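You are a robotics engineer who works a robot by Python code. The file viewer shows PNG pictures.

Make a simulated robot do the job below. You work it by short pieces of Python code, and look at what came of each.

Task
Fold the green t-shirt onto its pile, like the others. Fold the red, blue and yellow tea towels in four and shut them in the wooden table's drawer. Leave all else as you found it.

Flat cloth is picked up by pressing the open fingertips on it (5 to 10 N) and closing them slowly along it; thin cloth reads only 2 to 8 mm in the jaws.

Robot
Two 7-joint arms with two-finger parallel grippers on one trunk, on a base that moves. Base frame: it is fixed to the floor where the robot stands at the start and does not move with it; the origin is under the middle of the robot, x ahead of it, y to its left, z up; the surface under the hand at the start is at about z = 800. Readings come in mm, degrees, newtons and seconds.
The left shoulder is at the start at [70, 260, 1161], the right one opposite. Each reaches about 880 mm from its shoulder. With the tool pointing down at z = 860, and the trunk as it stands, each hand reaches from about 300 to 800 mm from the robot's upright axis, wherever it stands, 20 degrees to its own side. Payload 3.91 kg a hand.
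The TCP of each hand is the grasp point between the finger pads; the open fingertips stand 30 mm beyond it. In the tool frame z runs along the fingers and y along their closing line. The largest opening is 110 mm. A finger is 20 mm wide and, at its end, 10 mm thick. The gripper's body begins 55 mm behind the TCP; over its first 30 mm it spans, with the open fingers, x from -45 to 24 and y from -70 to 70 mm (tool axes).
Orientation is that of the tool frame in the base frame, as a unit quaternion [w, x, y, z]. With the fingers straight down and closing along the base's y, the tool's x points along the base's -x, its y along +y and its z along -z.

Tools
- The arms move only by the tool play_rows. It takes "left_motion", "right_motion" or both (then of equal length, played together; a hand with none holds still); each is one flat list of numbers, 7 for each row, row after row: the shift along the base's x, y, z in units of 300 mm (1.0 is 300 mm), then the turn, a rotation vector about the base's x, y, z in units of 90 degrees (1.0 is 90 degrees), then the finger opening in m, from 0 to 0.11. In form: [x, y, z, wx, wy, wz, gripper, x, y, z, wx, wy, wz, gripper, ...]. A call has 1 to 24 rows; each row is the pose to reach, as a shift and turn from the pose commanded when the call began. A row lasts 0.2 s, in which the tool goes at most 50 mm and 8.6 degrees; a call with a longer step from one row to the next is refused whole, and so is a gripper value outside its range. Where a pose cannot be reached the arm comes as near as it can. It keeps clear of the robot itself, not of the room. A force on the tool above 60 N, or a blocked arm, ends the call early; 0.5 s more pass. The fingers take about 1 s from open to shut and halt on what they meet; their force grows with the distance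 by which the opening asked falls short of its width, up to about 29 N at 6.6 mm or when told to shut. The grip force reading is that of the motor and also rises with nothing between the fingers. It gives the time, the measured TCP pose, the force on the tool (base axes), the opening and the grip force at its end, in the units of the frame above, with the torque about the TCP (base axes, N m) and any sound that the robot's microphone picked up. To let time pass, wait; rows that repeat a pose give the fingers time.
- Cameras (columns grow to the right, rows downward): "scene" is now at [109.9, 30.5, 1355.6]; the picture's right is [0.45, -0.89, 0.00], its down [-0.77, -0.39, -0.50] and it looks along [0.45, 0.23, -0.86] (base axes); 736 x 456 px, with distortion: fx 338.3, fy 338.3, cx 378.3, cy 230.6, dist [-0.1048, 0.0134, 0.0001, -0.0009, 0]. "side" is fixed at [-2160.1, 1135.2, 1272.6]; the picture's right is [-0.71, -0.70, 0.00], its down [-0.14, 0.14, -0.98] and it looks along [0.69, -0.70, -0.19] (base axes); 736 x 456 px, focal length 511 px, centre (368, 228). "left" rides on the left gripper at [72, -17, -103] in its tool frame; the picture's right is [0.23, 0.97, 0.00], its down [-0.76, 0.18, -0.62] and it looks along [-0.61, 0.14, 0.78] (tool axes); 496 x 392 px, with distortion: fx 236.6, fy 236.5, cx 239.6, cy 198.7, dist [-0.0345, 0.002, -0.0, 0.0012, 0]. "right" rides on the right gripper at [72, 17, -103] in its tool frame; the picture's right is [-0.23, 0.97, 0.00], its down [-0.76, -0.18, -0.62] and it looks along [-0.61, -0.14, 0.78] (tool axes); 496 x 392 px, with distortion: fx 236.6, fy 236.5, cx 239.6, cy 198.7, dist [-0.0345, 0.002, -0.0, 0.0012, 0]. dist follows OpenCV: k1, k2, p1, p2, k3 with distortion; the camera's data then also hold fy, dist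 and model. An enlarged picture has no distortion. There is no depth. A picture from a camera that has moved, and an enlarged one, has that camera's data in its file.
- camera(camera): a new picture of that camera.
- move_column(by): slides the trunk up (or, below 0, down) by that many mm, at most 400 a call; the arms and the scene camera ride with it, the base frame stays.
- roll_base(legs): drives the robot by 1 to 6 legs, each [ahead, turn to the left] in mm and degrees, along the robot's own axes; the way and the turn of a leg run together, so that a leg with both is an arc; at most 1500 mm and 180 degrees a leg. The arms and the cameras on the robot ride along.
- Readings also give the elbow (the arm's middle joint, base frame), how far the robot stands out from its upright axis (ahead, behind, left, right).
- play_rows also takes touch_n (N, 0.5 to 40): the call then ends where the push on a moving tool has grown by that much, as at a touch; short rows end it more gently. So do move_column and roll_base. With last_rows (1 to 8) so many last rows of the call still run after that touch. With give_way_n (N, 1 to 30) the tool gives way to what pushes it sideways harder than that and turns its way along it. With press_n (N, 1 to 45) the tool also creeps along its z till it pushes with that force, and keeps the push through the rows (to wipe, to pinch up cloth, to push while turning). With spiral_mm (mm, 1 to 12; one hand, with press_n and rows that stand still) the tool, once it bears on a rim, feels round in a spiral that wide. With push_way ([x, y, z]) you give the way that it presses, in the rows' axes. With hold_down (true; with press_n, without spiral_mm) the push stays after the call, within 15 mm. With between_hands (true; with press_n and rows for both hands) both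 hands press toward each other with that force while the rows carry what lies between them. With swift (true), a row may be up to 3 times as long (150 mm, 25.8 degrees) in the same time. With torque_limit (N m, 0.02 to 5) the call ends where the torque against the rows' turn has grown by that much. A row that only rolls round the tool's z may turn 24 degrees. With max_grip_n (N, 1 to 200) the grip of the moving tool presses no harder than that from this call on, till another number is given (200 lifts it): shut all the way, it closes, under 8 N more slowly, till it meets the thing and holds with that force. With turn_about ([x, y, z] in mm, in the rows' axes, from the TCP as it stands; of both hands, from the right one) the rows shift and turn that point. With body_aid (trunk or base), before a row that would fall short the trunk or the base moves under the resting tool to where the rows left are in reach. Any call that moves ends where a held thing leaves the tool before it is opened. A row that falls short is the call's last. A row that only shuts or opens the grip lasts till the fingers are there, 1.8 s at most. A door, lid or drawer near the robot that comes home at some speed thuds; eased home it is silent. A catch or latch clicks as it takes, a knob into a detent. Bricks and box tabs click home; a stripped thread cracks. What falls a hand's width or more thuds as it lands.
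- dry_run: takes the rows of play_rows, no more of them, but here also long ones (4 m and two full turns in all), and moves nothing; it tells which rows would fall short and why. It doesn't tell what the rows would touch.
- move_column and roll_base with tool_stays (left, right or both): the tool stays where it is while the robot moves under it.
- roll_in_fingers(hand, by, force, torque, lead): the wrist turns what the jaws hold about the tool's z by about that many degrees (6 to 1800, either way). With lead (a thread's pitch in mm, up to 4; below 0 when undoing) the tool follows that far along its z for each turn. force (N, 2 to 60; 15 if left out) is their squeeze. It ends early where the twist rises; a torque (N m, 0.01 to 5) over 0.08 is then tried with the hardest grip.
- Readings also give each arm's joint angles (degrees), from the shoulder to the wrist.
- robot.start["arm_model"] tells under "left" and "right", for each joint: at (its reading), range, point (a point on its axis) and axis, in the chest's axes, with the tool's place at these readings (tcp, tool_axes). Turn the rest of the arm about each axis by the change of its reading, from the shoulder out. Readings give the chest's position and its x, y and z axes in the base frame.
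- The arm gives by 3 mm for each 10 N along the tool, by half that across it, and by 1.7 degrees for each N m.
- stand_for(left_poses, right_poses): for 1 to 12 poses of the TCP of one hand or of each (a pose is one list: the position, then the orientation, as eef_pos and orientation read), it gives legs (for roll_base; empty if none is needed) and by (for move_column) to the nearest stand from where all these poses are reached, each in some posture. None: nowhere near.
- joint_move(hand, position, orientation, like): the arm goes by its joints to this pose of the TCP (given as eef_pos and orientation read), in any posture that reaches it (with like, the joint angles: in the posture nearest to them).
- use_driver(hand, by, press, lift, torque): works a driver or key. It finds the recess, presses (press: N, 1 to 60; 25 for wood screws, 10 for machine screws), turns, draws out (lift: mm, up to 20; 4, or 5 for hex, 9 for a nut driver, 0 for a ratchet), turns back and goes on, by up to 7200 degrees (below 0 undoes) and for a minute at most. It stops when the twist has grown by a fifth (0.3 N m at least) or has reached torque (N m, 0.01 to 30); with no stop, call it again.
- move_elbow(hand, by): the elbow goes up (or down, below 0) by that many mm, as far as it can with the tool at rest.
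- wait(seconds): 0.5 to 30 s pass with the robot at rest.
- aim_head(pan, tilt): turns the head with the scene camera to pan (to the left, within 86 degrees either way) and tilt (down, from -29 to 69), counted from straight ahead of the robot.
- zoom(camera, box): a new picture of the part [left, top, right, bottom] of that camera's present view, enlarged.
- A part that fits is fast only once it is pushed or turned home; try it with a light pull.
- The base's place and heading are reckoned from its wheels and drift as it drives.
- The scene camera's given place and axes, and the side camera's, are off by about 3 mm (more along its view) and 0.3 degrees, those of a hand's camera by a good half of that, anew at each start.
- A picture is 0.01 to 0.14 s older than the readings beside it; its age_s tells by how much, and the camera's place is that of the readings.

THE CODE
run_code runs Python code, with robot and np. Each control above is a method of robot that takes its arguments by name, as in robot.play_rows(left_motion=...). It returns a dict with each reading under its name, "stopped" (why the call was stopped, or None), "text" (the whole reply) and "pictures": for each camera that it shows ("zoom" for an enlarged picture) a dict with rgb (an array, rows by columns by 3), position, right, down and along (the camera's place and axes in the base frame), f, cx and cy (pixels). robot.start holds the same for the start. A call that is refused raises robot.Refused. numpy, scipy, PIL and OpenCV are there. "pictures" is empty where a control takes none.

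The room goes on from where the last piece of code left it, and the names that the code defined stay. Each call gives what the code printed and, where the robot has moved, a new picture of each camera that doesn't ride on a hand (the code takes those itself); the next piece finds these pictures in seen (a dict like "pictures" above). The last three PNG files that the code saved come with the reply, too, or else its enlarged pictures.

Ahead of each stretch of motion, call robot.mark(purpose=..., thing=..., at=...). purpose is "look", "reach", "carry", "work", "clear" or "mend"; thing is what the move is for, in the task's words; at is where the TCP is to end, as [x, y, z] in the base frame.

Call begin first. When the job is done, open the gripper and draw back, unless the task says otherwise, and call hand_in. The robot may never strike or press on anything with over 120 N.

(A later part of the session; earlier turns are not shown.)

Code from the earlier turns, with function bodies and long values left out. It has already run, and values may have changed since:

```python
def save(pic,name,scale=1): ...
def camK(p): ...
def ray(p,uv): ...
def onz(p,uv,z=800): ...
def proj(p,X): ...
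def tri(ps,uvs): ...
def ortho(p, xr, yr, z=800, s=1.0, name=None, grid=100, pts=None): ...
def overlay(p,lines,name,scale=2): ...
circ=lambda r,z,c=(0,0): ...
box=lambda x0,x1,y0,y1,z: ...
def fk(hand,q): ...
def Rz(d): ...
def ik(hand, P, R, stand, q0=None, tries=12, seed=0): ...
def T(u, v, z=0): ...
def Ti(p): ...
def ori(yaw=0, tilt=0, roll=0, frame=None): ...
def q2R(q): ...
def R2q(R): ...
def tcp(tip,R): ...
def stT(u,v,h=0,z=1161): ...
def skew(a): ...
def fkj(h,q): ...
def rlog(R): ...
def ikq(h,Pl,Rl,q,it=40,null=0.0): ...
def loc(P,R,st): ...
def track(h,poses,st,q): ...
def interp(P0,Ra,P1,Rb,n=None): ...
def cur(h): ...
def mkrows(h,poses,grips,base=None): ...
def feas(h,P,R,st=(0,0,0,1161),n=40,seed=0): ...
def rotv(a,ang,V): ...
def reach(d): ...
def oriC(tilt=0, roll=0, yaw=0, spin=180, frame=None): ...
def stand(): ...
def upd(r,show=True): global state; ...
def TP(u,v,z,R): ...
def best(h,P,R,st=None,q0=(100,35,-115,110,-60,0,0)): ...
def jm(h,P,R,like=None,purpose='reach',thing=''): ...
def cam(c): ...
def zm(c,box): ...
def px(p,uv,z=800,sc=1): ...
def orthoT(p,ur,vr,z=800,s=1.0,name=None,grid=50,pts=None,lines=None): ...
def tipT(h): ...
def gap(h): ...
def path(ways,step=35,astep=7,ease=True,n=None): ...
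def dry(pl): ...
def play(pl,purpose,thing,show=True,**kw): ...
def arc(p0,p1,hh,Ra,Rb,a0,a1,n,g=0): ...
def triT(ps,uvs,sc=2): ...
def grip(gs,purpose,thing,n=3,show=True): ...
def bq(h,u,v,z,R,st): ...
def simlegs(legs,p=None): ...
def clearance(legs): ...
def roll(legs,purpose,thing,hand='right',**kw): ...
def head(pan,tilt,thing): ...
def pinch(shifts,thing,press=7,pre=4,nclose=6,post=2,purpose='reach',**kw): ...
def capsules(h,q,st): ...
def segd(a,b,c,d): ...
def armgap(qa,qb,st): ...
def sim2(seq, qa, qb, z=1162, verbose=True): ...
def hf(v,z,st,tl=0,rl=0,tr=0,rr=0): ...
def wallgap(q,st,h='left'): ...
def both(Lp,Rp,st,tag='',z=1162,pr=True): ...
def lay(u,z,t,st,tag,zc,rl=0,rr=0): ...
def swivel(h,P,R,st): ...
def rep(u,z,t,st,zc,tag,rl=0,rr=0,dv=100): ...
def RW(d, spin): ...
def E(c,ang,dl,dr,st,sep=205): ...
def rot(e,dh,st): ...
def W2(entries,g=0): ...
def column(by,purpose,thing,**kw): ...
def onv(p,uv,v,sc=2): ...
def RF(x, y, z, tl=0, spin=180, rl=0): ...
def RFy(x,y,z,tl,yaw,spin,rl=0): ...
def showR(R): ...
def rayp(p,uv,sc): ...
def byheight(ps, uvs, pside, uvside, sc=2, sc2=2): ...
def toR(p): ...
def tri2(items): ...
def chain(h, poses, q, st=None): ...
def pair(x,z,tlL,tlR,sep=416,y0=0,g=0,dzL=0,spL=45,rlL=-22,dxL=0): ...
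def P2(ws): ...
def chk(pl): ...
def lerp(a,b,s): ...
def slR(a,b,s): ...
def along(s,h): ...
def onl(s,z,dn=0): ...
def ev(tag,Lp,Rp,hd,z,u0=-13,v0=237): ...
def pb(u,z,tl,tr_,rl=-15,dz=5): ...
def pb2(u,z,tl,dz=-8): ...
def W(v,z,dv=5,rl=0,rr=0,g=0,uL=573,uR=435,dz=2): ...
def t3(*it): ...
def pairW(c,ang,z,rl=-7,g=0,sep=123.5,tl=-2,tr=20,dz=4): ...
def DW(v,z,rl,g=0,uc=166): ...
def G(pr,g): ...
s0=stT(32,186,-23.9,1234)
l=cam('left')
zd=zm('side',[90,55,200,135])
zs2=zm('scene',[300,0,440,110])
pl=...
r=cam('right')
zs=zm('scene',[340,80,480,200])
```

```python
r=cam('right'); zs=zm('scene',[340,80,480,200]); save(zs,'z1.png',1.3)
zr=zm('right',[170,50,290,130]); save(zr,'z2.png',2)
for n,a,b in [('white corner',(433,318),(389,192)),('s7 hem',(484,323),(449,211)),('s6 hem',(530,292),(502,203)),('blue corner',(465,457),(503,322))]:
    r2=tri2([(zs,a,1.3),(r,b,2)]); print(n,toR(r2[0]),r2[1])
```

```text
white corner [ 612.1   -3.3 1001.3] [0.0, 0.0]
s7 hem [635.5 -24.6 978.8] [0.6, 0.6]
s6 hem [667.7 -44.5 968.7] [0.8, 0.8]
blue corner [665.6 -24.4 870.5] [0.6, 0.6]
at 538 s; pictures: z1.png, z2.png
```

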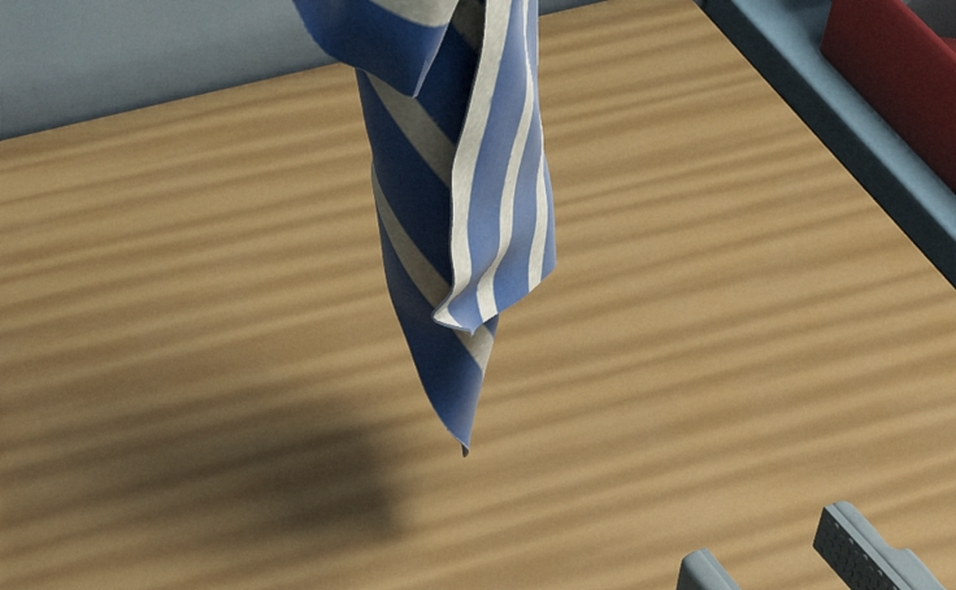

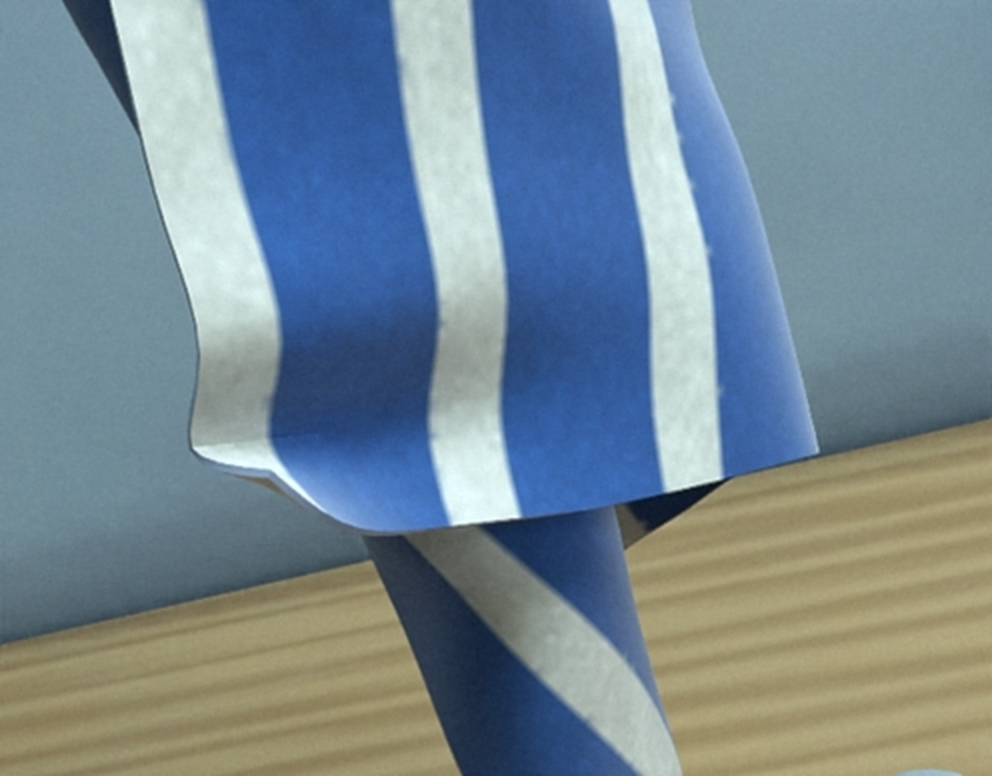

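```python
for z in (1060,1080,1100): print(z,toR(px(zs,[(415,97)],z,1.3)[0]))
for (tl,yaw) in [(55,-10),(55,-25),(45,-25),(45,-35),(60,-20),(35,-35)]:
    P,R=RFy(641,-4,1008,tl,yaw,180); P2_,R2=RFy(585,17,1030,tl,yaw,180)
    print((tl,yaw),bq('right',*P,R,s0),bq('right',*P2_,R2,s0))
pl=path({'right':[G(RFy(530,-70,1030,68,5,180),46),G(RFy(585,15,1030,52,-22,180),46)]},step=30,astep=6)
chk(pl)
```

```text
1060 [ 669.2    9.  1060. ]
1080 [ 639.7    8.7 1080. ]
1100 [ 610.1    8.4 1100. ]
(55, -10) (np.float64(0.1), [107, -14, -122, 91, -78, -34, 29]) (np.float64(3.0), [115, -20, -122, 101, -81, -26, 43])
(55, -25) (np.float64(12.5), [108, -20, -125, 80, -81, -22, 37]) (np.float64(31.1), [115, -20, -121, 94, -81, -17, 46])
(45, -25) (np.float64(0.1), [109, -18, -122, 76, -79, -13, 30]) (np.float64(8.4), [115, -20, -119, 88, -81, -9, 41])
(45, -35) (np.float64(14.0), [108, -20, -122, 71, -81, -9, 33]) (np.float64(26.1), [115, -20, -119, 85, -81, -4, 45])
(60, -20) (np.float64(12.7), [108, -20, -127, 85, -81, -29, 39]) (np.float64(34.0), [115, -20, -123, 98, -81, -23, 47])
(35, -35) (np.float64(0.1), [108, -20, -122, 63, -80, 1, 26]) (np.float64(5.7), [115, -20, -118, 78, -81, 3, 38])
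dry(12 rows): right hand would fall short: row 3, 4, 5, 6, 7, 8, 9, 10, 11, 12 (row 3: the arm would meet the robot's body; short by 5.0 mm and 2.0 degrees; the last pose is in reach with the trunk moved by 100.0 mm; with body_aid the robot looks for a place from which the rows are in reach)
at 538 s; pictures: scene, side
```

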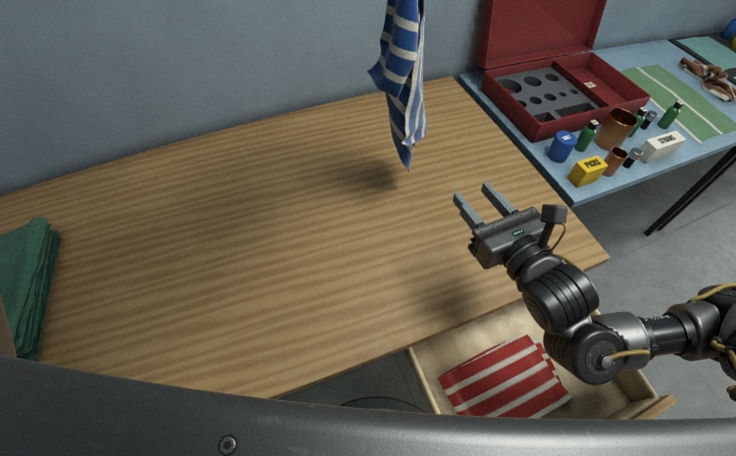

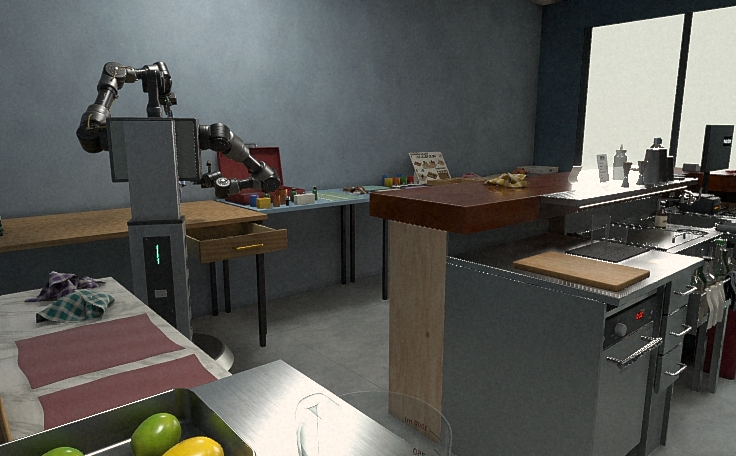

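```python
pl=path({'right':[G(RFy(535,-160,1035,56,18,180),46),G(RFy(570,-70,1048,45,-5,180),46),G(RFy(598,8,1042,44,-18,180),46)]},step=30,astep=6.5)
print(len(pl['right'][0])); chk(pl)
pl2=path({'right':[G(RFy(535,-160,1035,56,18,180),46),G(RFy(570,-70,1048,45,-5,180),46),G(RFy(598,8,1042,44,-18,180),46),G(RFy(641,-4,1008,44,-18,180),46)]},step=30,astep=6.5)
chk(pl2)
```

```text
14
dry(14 rows): every row is in reach
dry(16 rows): every row is in reach
at 538 s; pictures: scene, side
```

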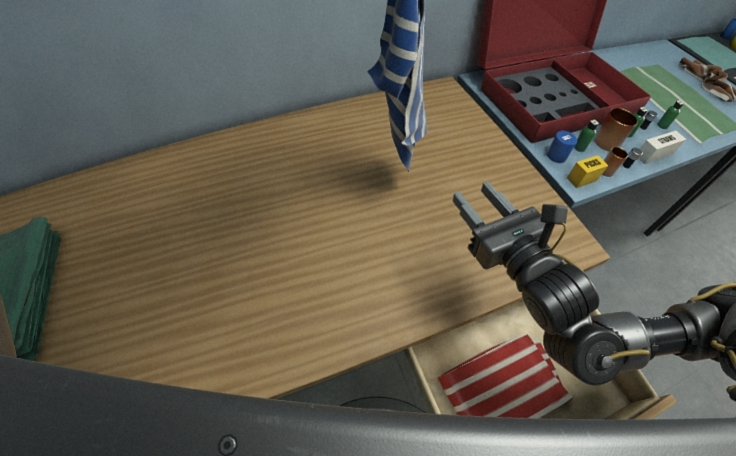

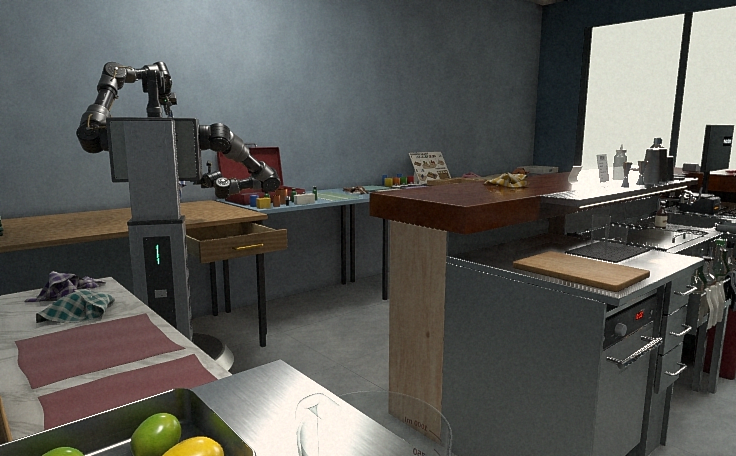

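```python
pl=path({'right':[G(RFy(535,-160,1035,56,18,180),46),G(RFy(565,-70,1046,46,-5,180),46),G(RFy(585,12,1038,44,-18,180),46)]},step=30,astep=6.5)
if chk(pl):
    play(pl,'mend','blue tea towel')
    r=cam('right'); save(r,'r.png',2)
```

```text
dry(14 rows): every row is in reach
t=543.3 stopped: None | base uv [ 32. 186.] hd -23.9 chest z 1233.0
   left tip uvz [ 648.5  -71.8 1352.2] F [0.5, -0.6, -0.5] gap 2.0 grip 29.0 q [ 141   -4 -113   66  -70   14  167]
   right tip uvz [ 571.8  -41.4 1038.2] F [-0.2, 0.6, 0.0] gap 45.6 grip 0.0 q [ 120  -19 -122   94  -75   -9   39]
   ["right joints allow a turn about the tool's z of: [130.0, -20.0]"]
at 543 s; pictures: scene, side, r.png
```

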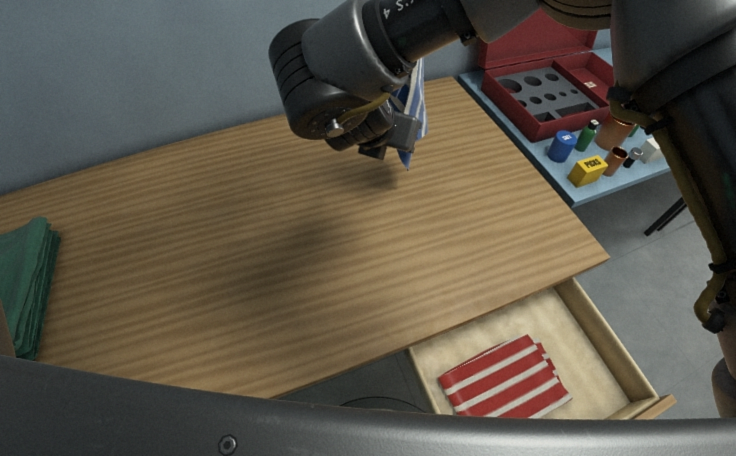

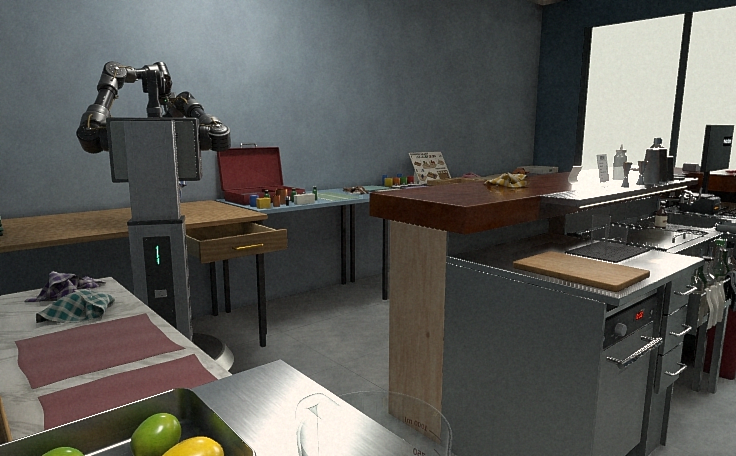

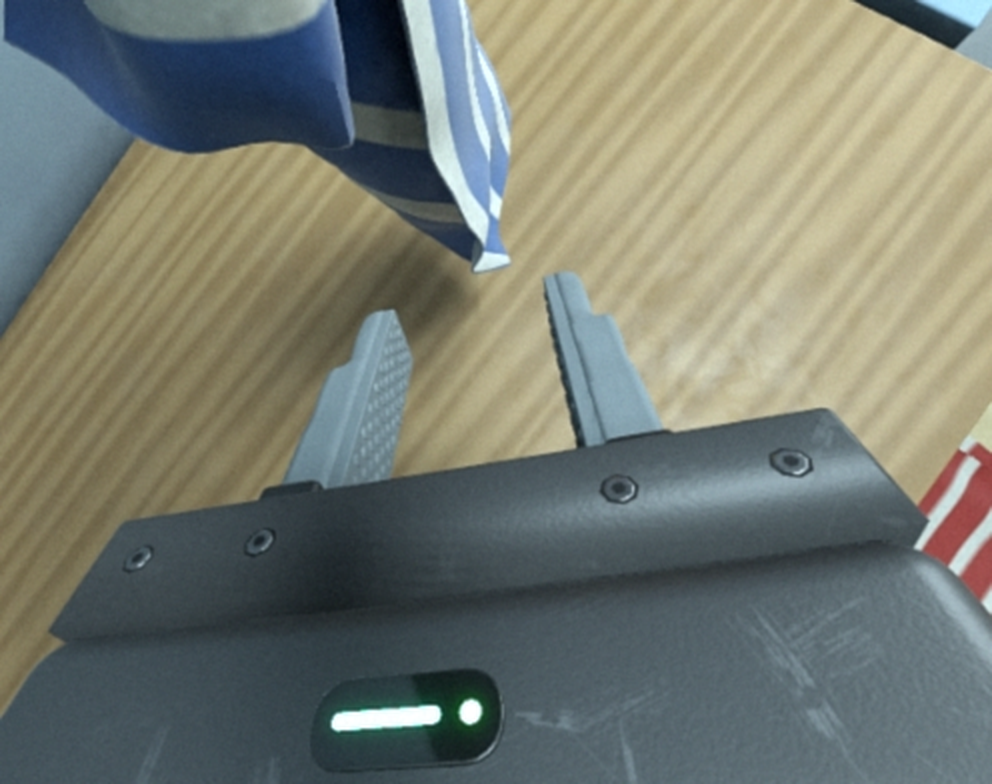

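```python
r2=tri2([(zs,(433,318),1.3),(r,(474,270),2)]); c=toR(r2[0]); print(c,r2[1])
r3=tri2([(zs,(415,97),1.3),(r,(352,142),2)]); print('short corner',toR(r3[0]),r3[1])
pl=path({'right':[G(RFy(638,-8,1000,45,-18,180),46)]},step=14,astep=6.5)
if chk(pl):
    play(pl,'mend','blue tea towel',show=False)
    save(cam('right'),'r0.png',1.5)
    grip({'right':0},'mend','blue tea towel',n=4)
    save(cam('right'),'r.png',1.5)
```

```text
[6.181e+02 4.000e-01 9.960e+02] [3.8, 3.8]
short corner [ 610.1   11.9 1101. ] [3.6, 3.6]
dry(7 rows): every row is in reach
t=547.2 stopped: None | base uv [ 32. 186.] hd -23.9 chest z 1233.9
   left tip uvz [ 648.6  -71.5 1352.1] F [0.4, -0.6, -0.6] gap 2.0 grip 29.0 q [ 140   -4 -113   66  -70   14  167]
   right tip uvz [612.  -79.5 999.9] F [-0.1, 0.4, 0.5] gap 2.0 grip 28.6 q [ 111  -16 -126   85  -72  -15   29]
   ["right joints allow a turn about the tool's z of: [140.0, -70.0]"]
at 547 s; pictures: scene, side, r0.png, r.png
```

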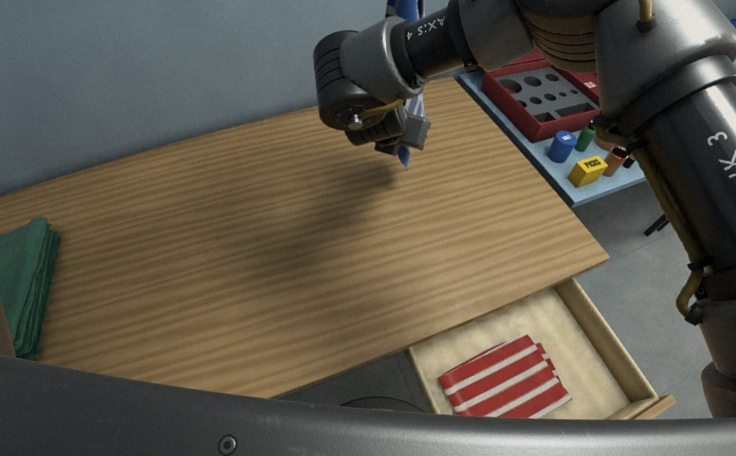

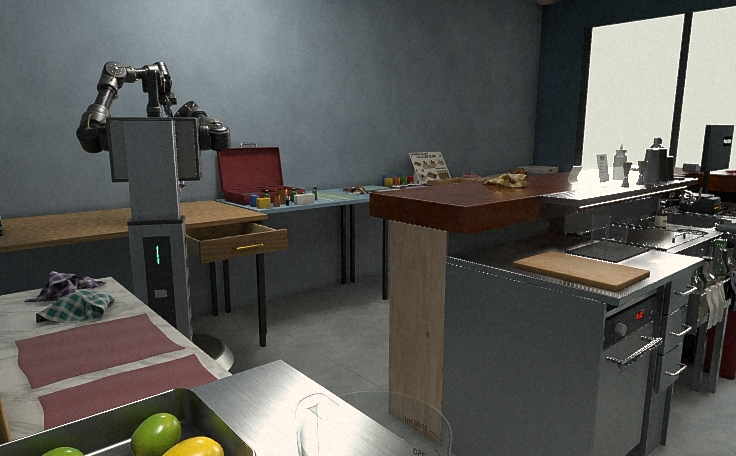

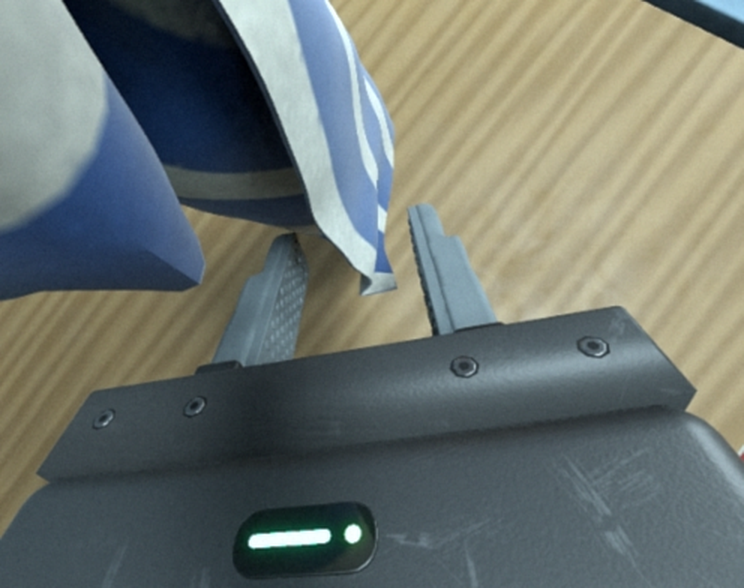

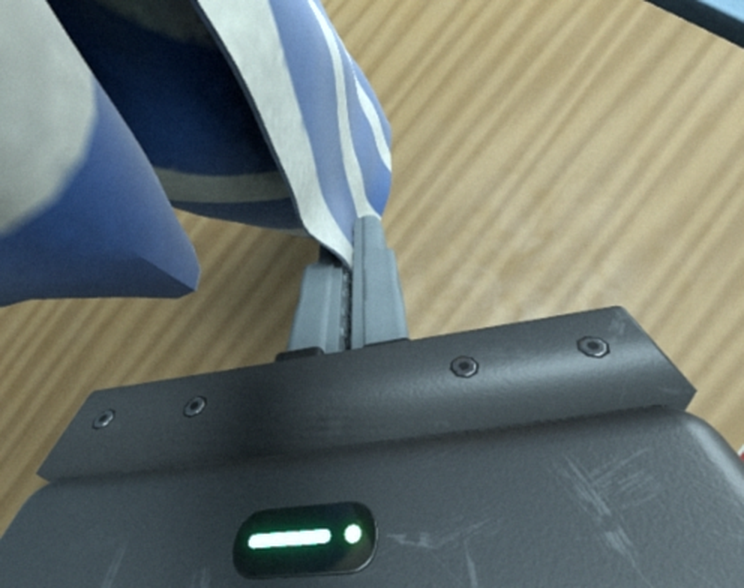

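```python
pl=path(P2([
 (G(RFy(660,90,1290,40,-15,-15),0),G(RFy(630,-100,1040,38,-8,195),0)),
 (G(RF(650,170,1205,28,295),0),G(RF(640,-175,1115,28,240),0)),
 (G(RF(650,203,1150,18,270),0),G(RF(650,-203,1150,18,270,-12),0)),
]),step=30,astep=7)
print(len(pl['left'][0]))
if chk(pl):
    play(pl,'work','blue tea towel')
    save(cam('left'),'l.png',1.5); save(cam('right'),'r.png',1.5)
```

```text
20
dry(20 rows): every row is in reach
t=551.9 stopped: None | base uv [ 32. 186.] hd -23.9 chest z 1233.4
   left tip uvz [ 709.   107.5 1149.9] F [0.0, -2.0, -0.5] gap 2.0 grip 28.9 q [ 129   17 -126   83  -63   23   65]
   right tip uvz [ 543.7 -263.5 1150. ] F [0.3, 1.0, -0.2] gap 2.0 grip 29.1 q [ 131    8 -132   81  -67   24 -115]
   ["left joints allow a turn about the tool's z of: [240.0, -110.0]", "right joints allow a turn about the tool's z of: [290.0, -60.0]"]
at 552 s; pictures: scene, side, l.png, r.png
```

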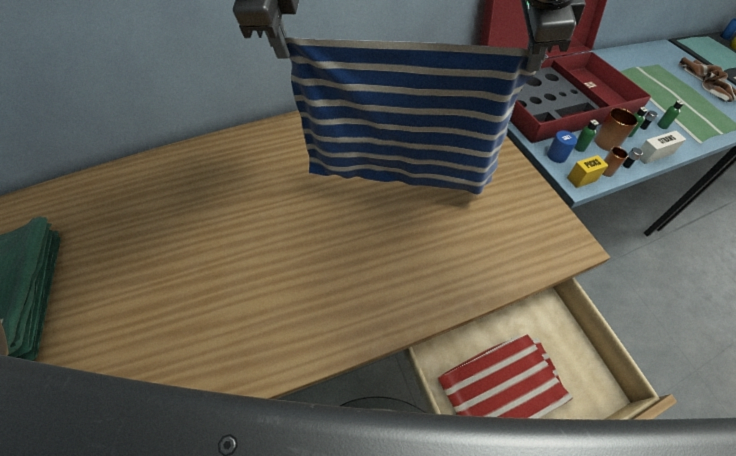

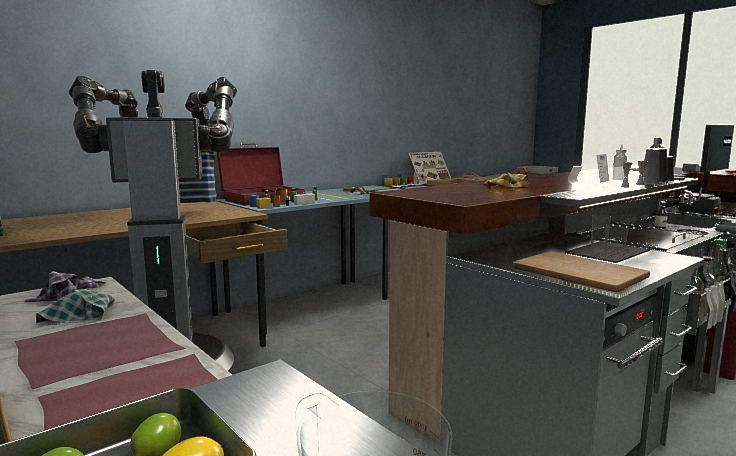

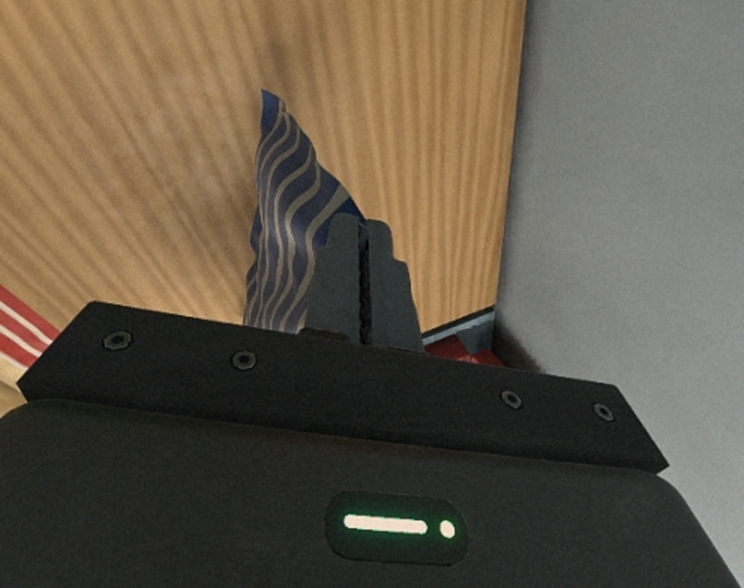

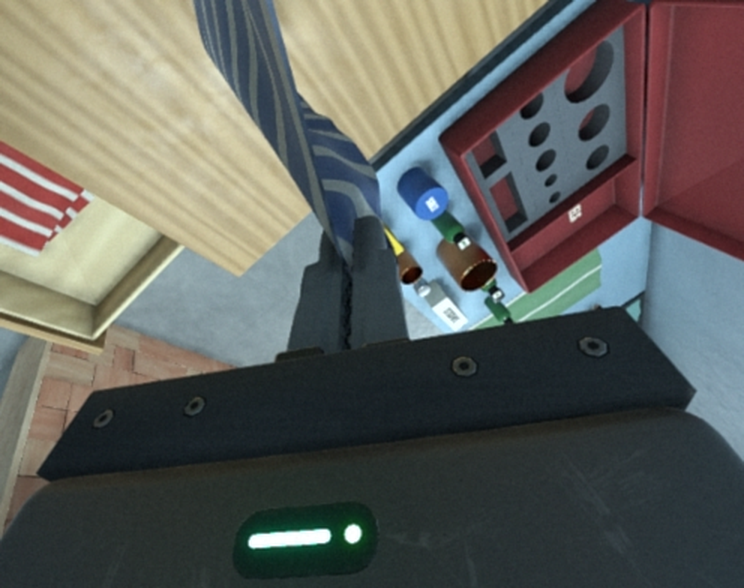

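```python
p=cam('scene'); l=cam('left')
zs=zm('scene',[280,120,520,220]); save(zs,'z1.png',1.3)
r2=tri2([(p,(309,174),1),(l,(261,89),1.5)]); print('left bottom corner',toR(r2[0]),r2[1])
for z in (850,865,880):
    print(z,[toR(q).round() for q in px(p,[(309,174),(395,183),(480,194)],z)])
```

```text
left bottom corner [637.5 201.6 873.6] [2.1, 2.1]
850 [array([661., 208., 850.]), array([647.,   5., 850.]), array([ 629., -190.,  850.])]
865 [array([647., 203., 865.]), array([633.,   5., 865.]), array([ 616., -184.,  865.])]
880 [array([633., 198., 880.]), array([620.,   5., 880.]), array([ 603., -180.,  880.])]
at 554 s; pictures: z1.png
```

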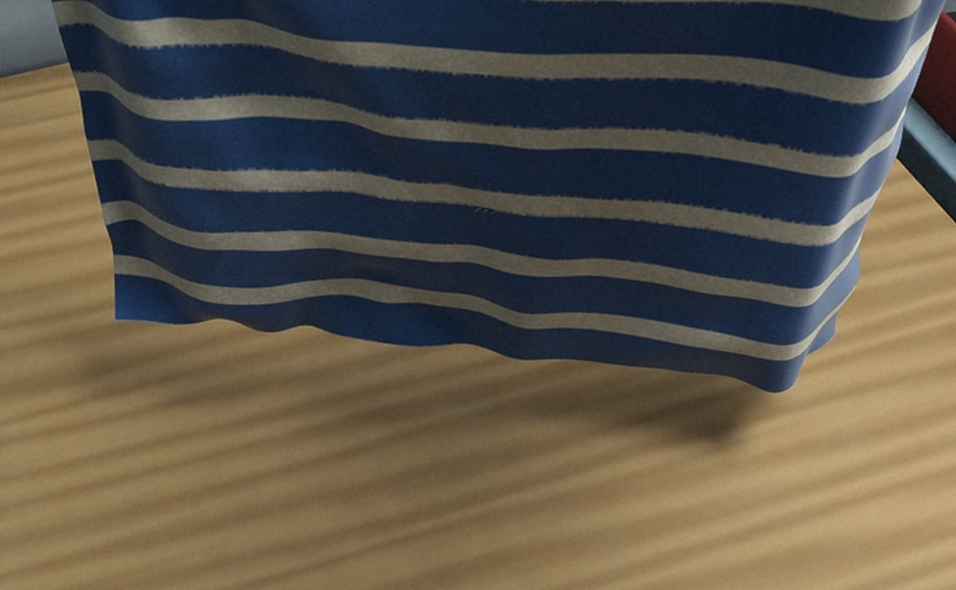

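```python
def DR(x,z,tl=12,g=0,y=203,rr=-26,rl=0,dxr=0): return (G(RF(x,y,z,tl,270,rl),g),G(RF(x+dxr,-y,z,tl,270,rr),g))
pl=path(P2([DR(676,1112,18),DR(655,1076,16),DR(590,1020,12),DR(500,950,6)]),step=22,astep=6)
print(len(pl['left'][0]))
if chk(pl):
    play(pl,'work','blue tea towel')
    save(cam('left'),'l.png',1.5); save(cam('right'),'r.png',1.5)
```

```text
16
dry(16 rows): every row is in reach
t=557.3 stopped: None | base uv [ 32. 186.] hd -23.9 chest z 1232.8
   left tip uvz [571.5 168.9 950.2] F [0.5, -1.5, -0.3] gap 2.0 grip 28.9 q [ 112   26 -122  115  -62    2   85]
   right tip uvz [ 407.4 -203.1  950.1] F [-0.1, 0.5, 0.4] gap 2.0 grip 29.2 q [ 115    2 -132  107  -71   10  -85]
   ["left joints allow a turn about the tool's z of: [260.0, -90.0]", "right joints allow a turn about the tool's z of: [260.0, -90.0]"]
at 558 s; pictures: scene, side, l.png, r.png
```

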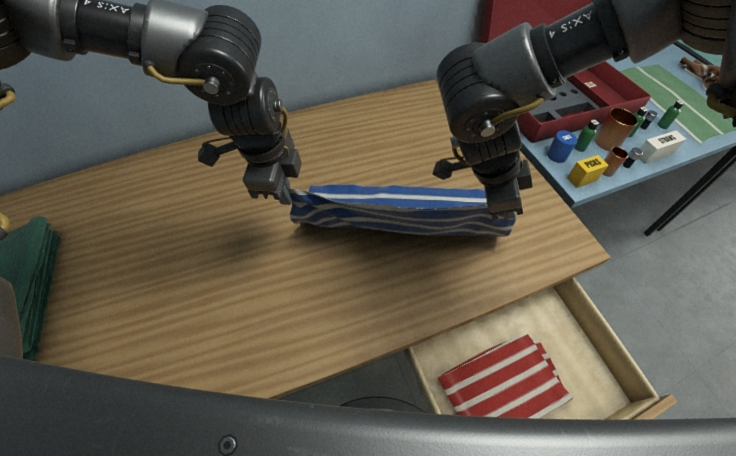

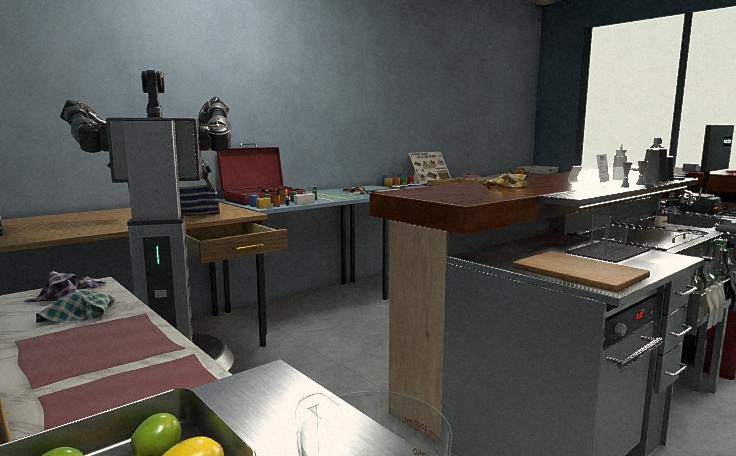

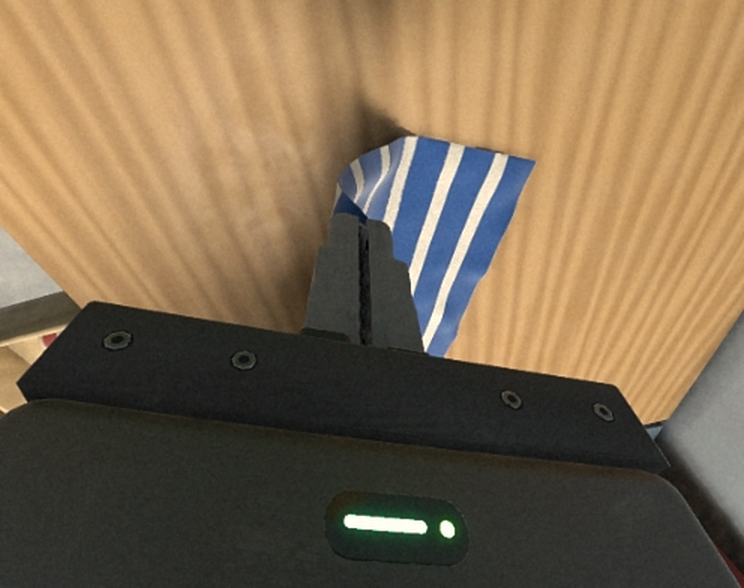

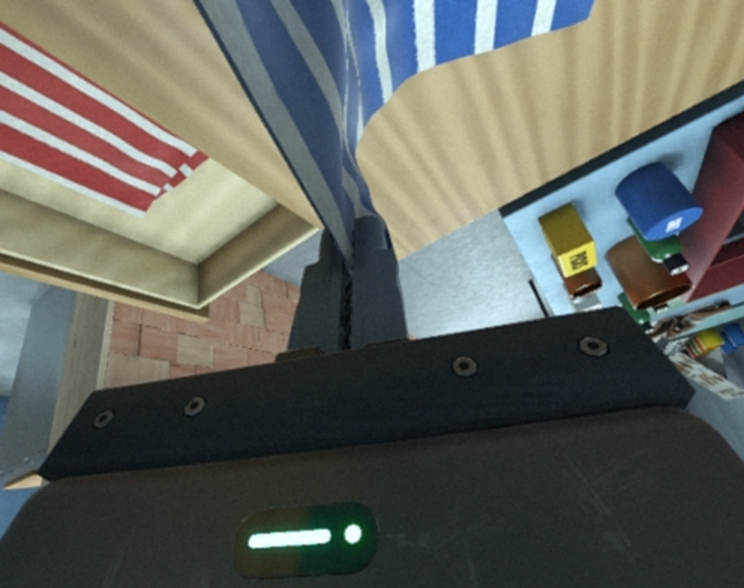

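```python
p=cam('scene'); l=cam('left'); r=cam('right')
print('L corner',toR(px(l,[(535,160)],803,1.5)[0]),'L hem at s3',toR(px(l,[(411,137)],803,1.5)[0]))
print('R corner',toR(px(r,[(588,17)],803,1.5)[0]),'R hem s3',toR(px(r,[(427,68)],803,1.5)[0]))
print([toR(q).round() for q in px(p,[(311,186),(400,186),(470,190)],803)])
```

```text
L corner [661.7 218.9 803. ] L hem at s3 [553.4 214.5 803. ]
R corner [ 682.7 -227.   803. ] R hem s3 [ 572.6 -233.4  803. ]
[array([664., 212., 803.]), array([680.,  -8., 803.]), array([ 681., -181.,  803.])]
at 558 s; pictures: none, as the robot has not moved
```

```python
def DF(x,z,tl=12,g=0,rr=-24,dxr=22,yl=197,yr=-209,rl=0): return (G(RF(x,yl,z,tl,270,rl),g),G(RF(x+dxr,yr,z,tl,270,rr),g))
pl=path(P2([DF(555,922,10,dxr=12),DF(603,872,14,dxr=20),DF(626,830,18)]),step=20,astep=6)
print(len(pl['left'][0]))
if chk(pl):
    play(pl,'work','blue tea towel')
    save(cam('left'),'l.png',1.5); save(cam('right'),'r.png',1.5)
    orthoT(cam('scene'),(360,800),(-350,260),z=805,s=1.6,name='o.png',grid=50)
```

```text
12
dry(12 rows): every row is in reach
t=560.7 stopped: None | base uv [ 32. 186.] hd -23.9 chest z 1234.0
   left tip uvz [684.6 112.2 829.9] F [0.5, -1.1, 0.0] gap 2.0 grip 28.8 q [  94   20 -125   86  -49  -11   67]
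   right tip uvz [ 539.9 -267.5  829.9] F [-0.4, 0.4, 0.2] gap 2.0 grip 29.4 q [  91    2 -129   69  -69  -11 -113]
   ["left joints allow a turn about the tool's z of: [250.0, -120.0]", "right joints allow a turn about the tool's z of: [290.0, -60.0]"]
at 561 s; pictures: scene, side, l.png, r.png, o.png
```

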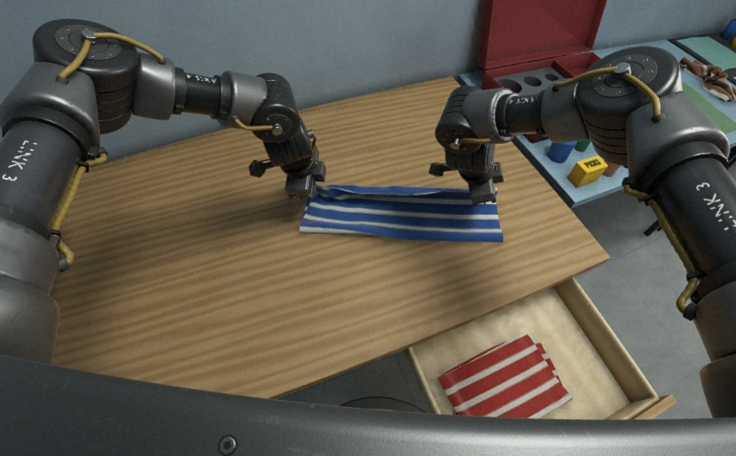

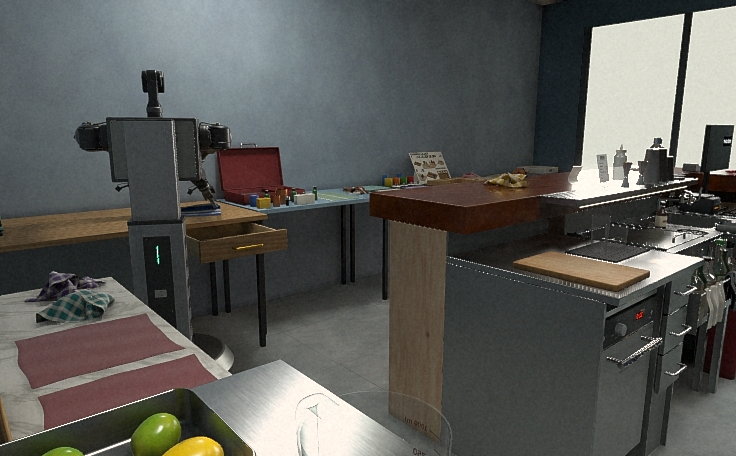

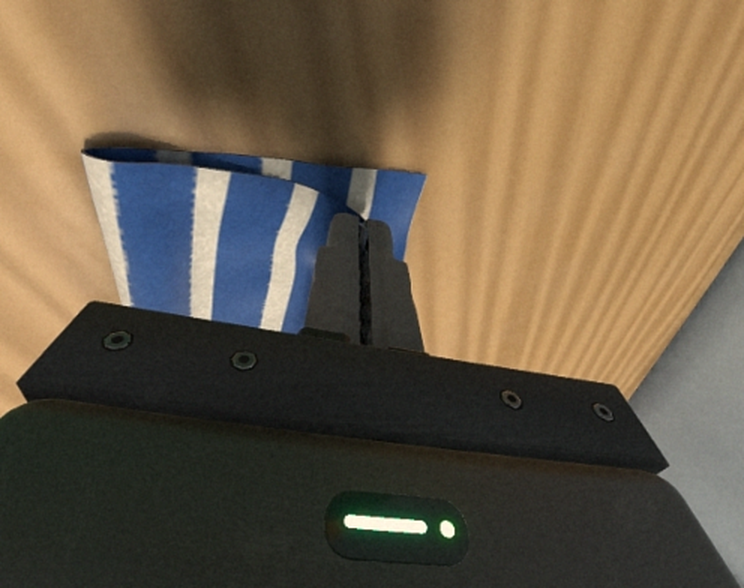

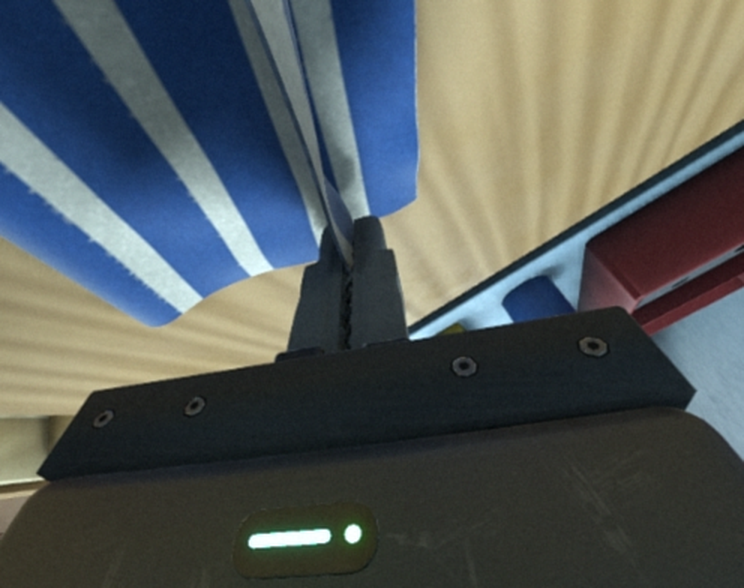

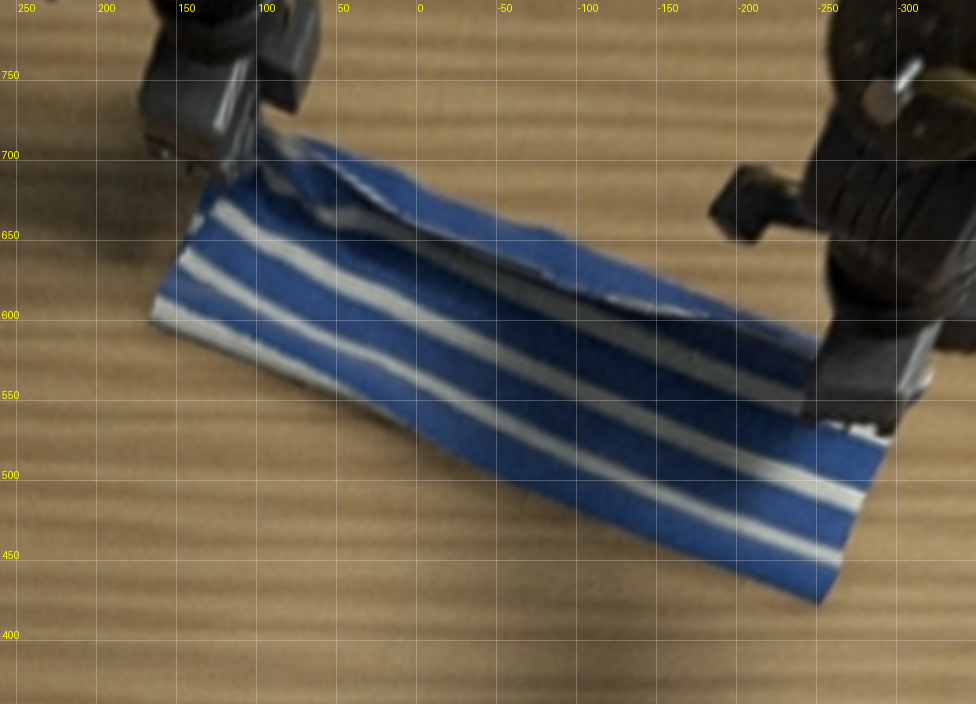

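```python
l=cam('left'); r=cam('right')
print('L far corner',toR(px(l,[(426,174)],803,1.5)[0]),'nose',toR(px(l,[(82,152)],808,1.5)[0]),'top s5',toR(px(l,[(197,168)],810,1.5)[0]),toR(px(l,[(231,173)],810,1.5)[0]))
print('R far corner',toR(px(r,[(415,200)],803,1.5)[0]),'nose',toR(px(r,[(150,326)],808,1.5)[0]),'top s5',toR(px(r,[(183,313)],810,1.5)[0]),toR(px(r,[(203,297)],810,1.5)[0]))
save(zm('left',[40,70,300,180]),'l.png',2); save(zm('right',[80,90,300,230]),'r.png',2)
```

```text
L far corner [663.9 218.9 803. ] nose [525.6 214.5 808. ] top s5 [562.5 213.3 810. ] [574.6 212.5 810. ]
R far corner [ 687.9 -228.3  803. ] nose [ 537. -243.  808.] top s5 [ 556.1 -239.9  810. ] [ 570.  -233.5  810. ]
at 561 s; pictures: l.png, r.png
```

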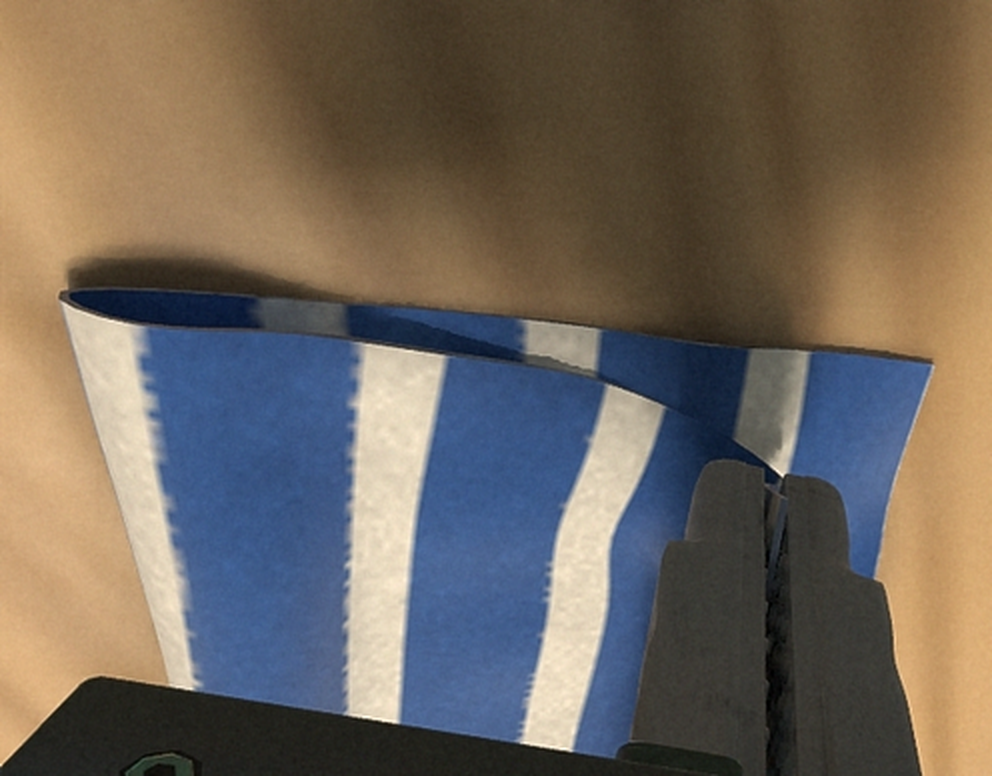

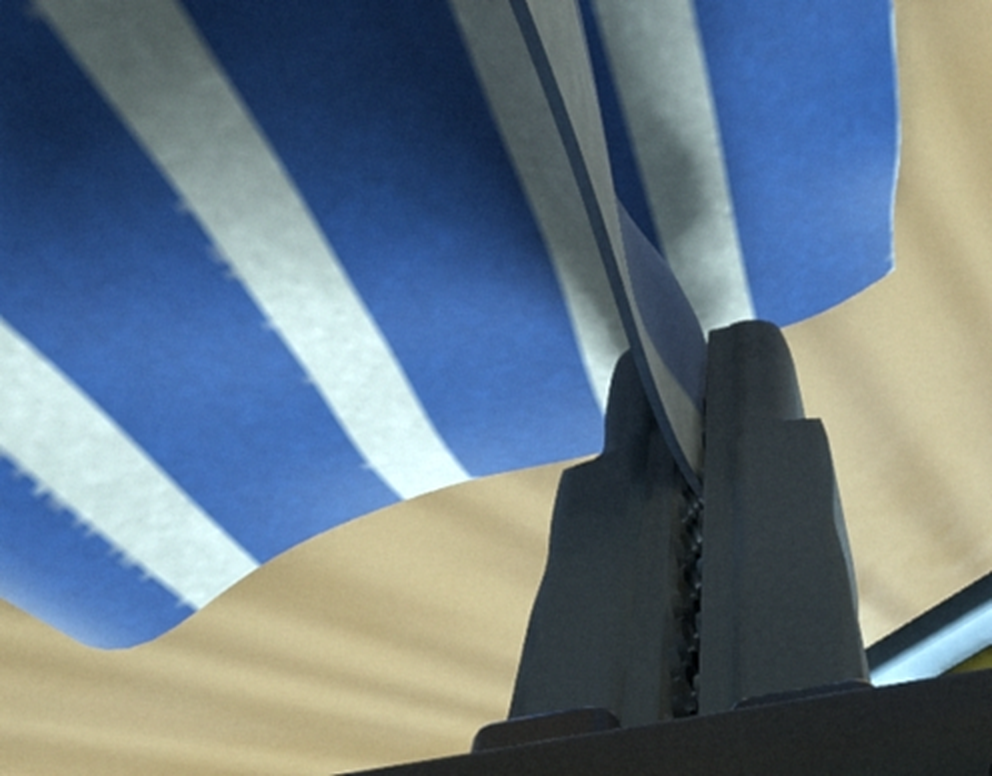

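```python
pl=path(P2([DF(612,828,16,dxr=37,yl=197,yr=-208),DF(604,816,14,dxr=46,yl=197,yr=-207)]),step=8,astep=6)
if chk(pl):
    play(pl,'work','blue tea towel')
    l=cam('left'); r=cam('right')
    save(l,'l.png',1.5); save(r,'r.png',1.5)
```

```text
dry(6 rows): every row is in reach
t=562.4 stopped: None | base uv [ 32. 186.] hd -23.9 chest z 1231.3
   left tip uvz [664.  120.3 816.5] F [0.2, -1.0, 1.1] gap 2.0 grip 28.8 q [  91   21 -121   87  -54  -10   66]
   right tip uvz [ 542.  -267.7  816.1] F [-0.2, 0.5, 0.2] gap 2.0 grip 29.3 q [  89    0 -130   61  -69   -6 -117]
   ["left joints allow a turn about the tool's z of: [250.0, -120.0]", "right joints allow a turn about the tool's z of: [300.0, -60.0]"]
at 563 s; pictures: scene, side, l.png, r.png
```

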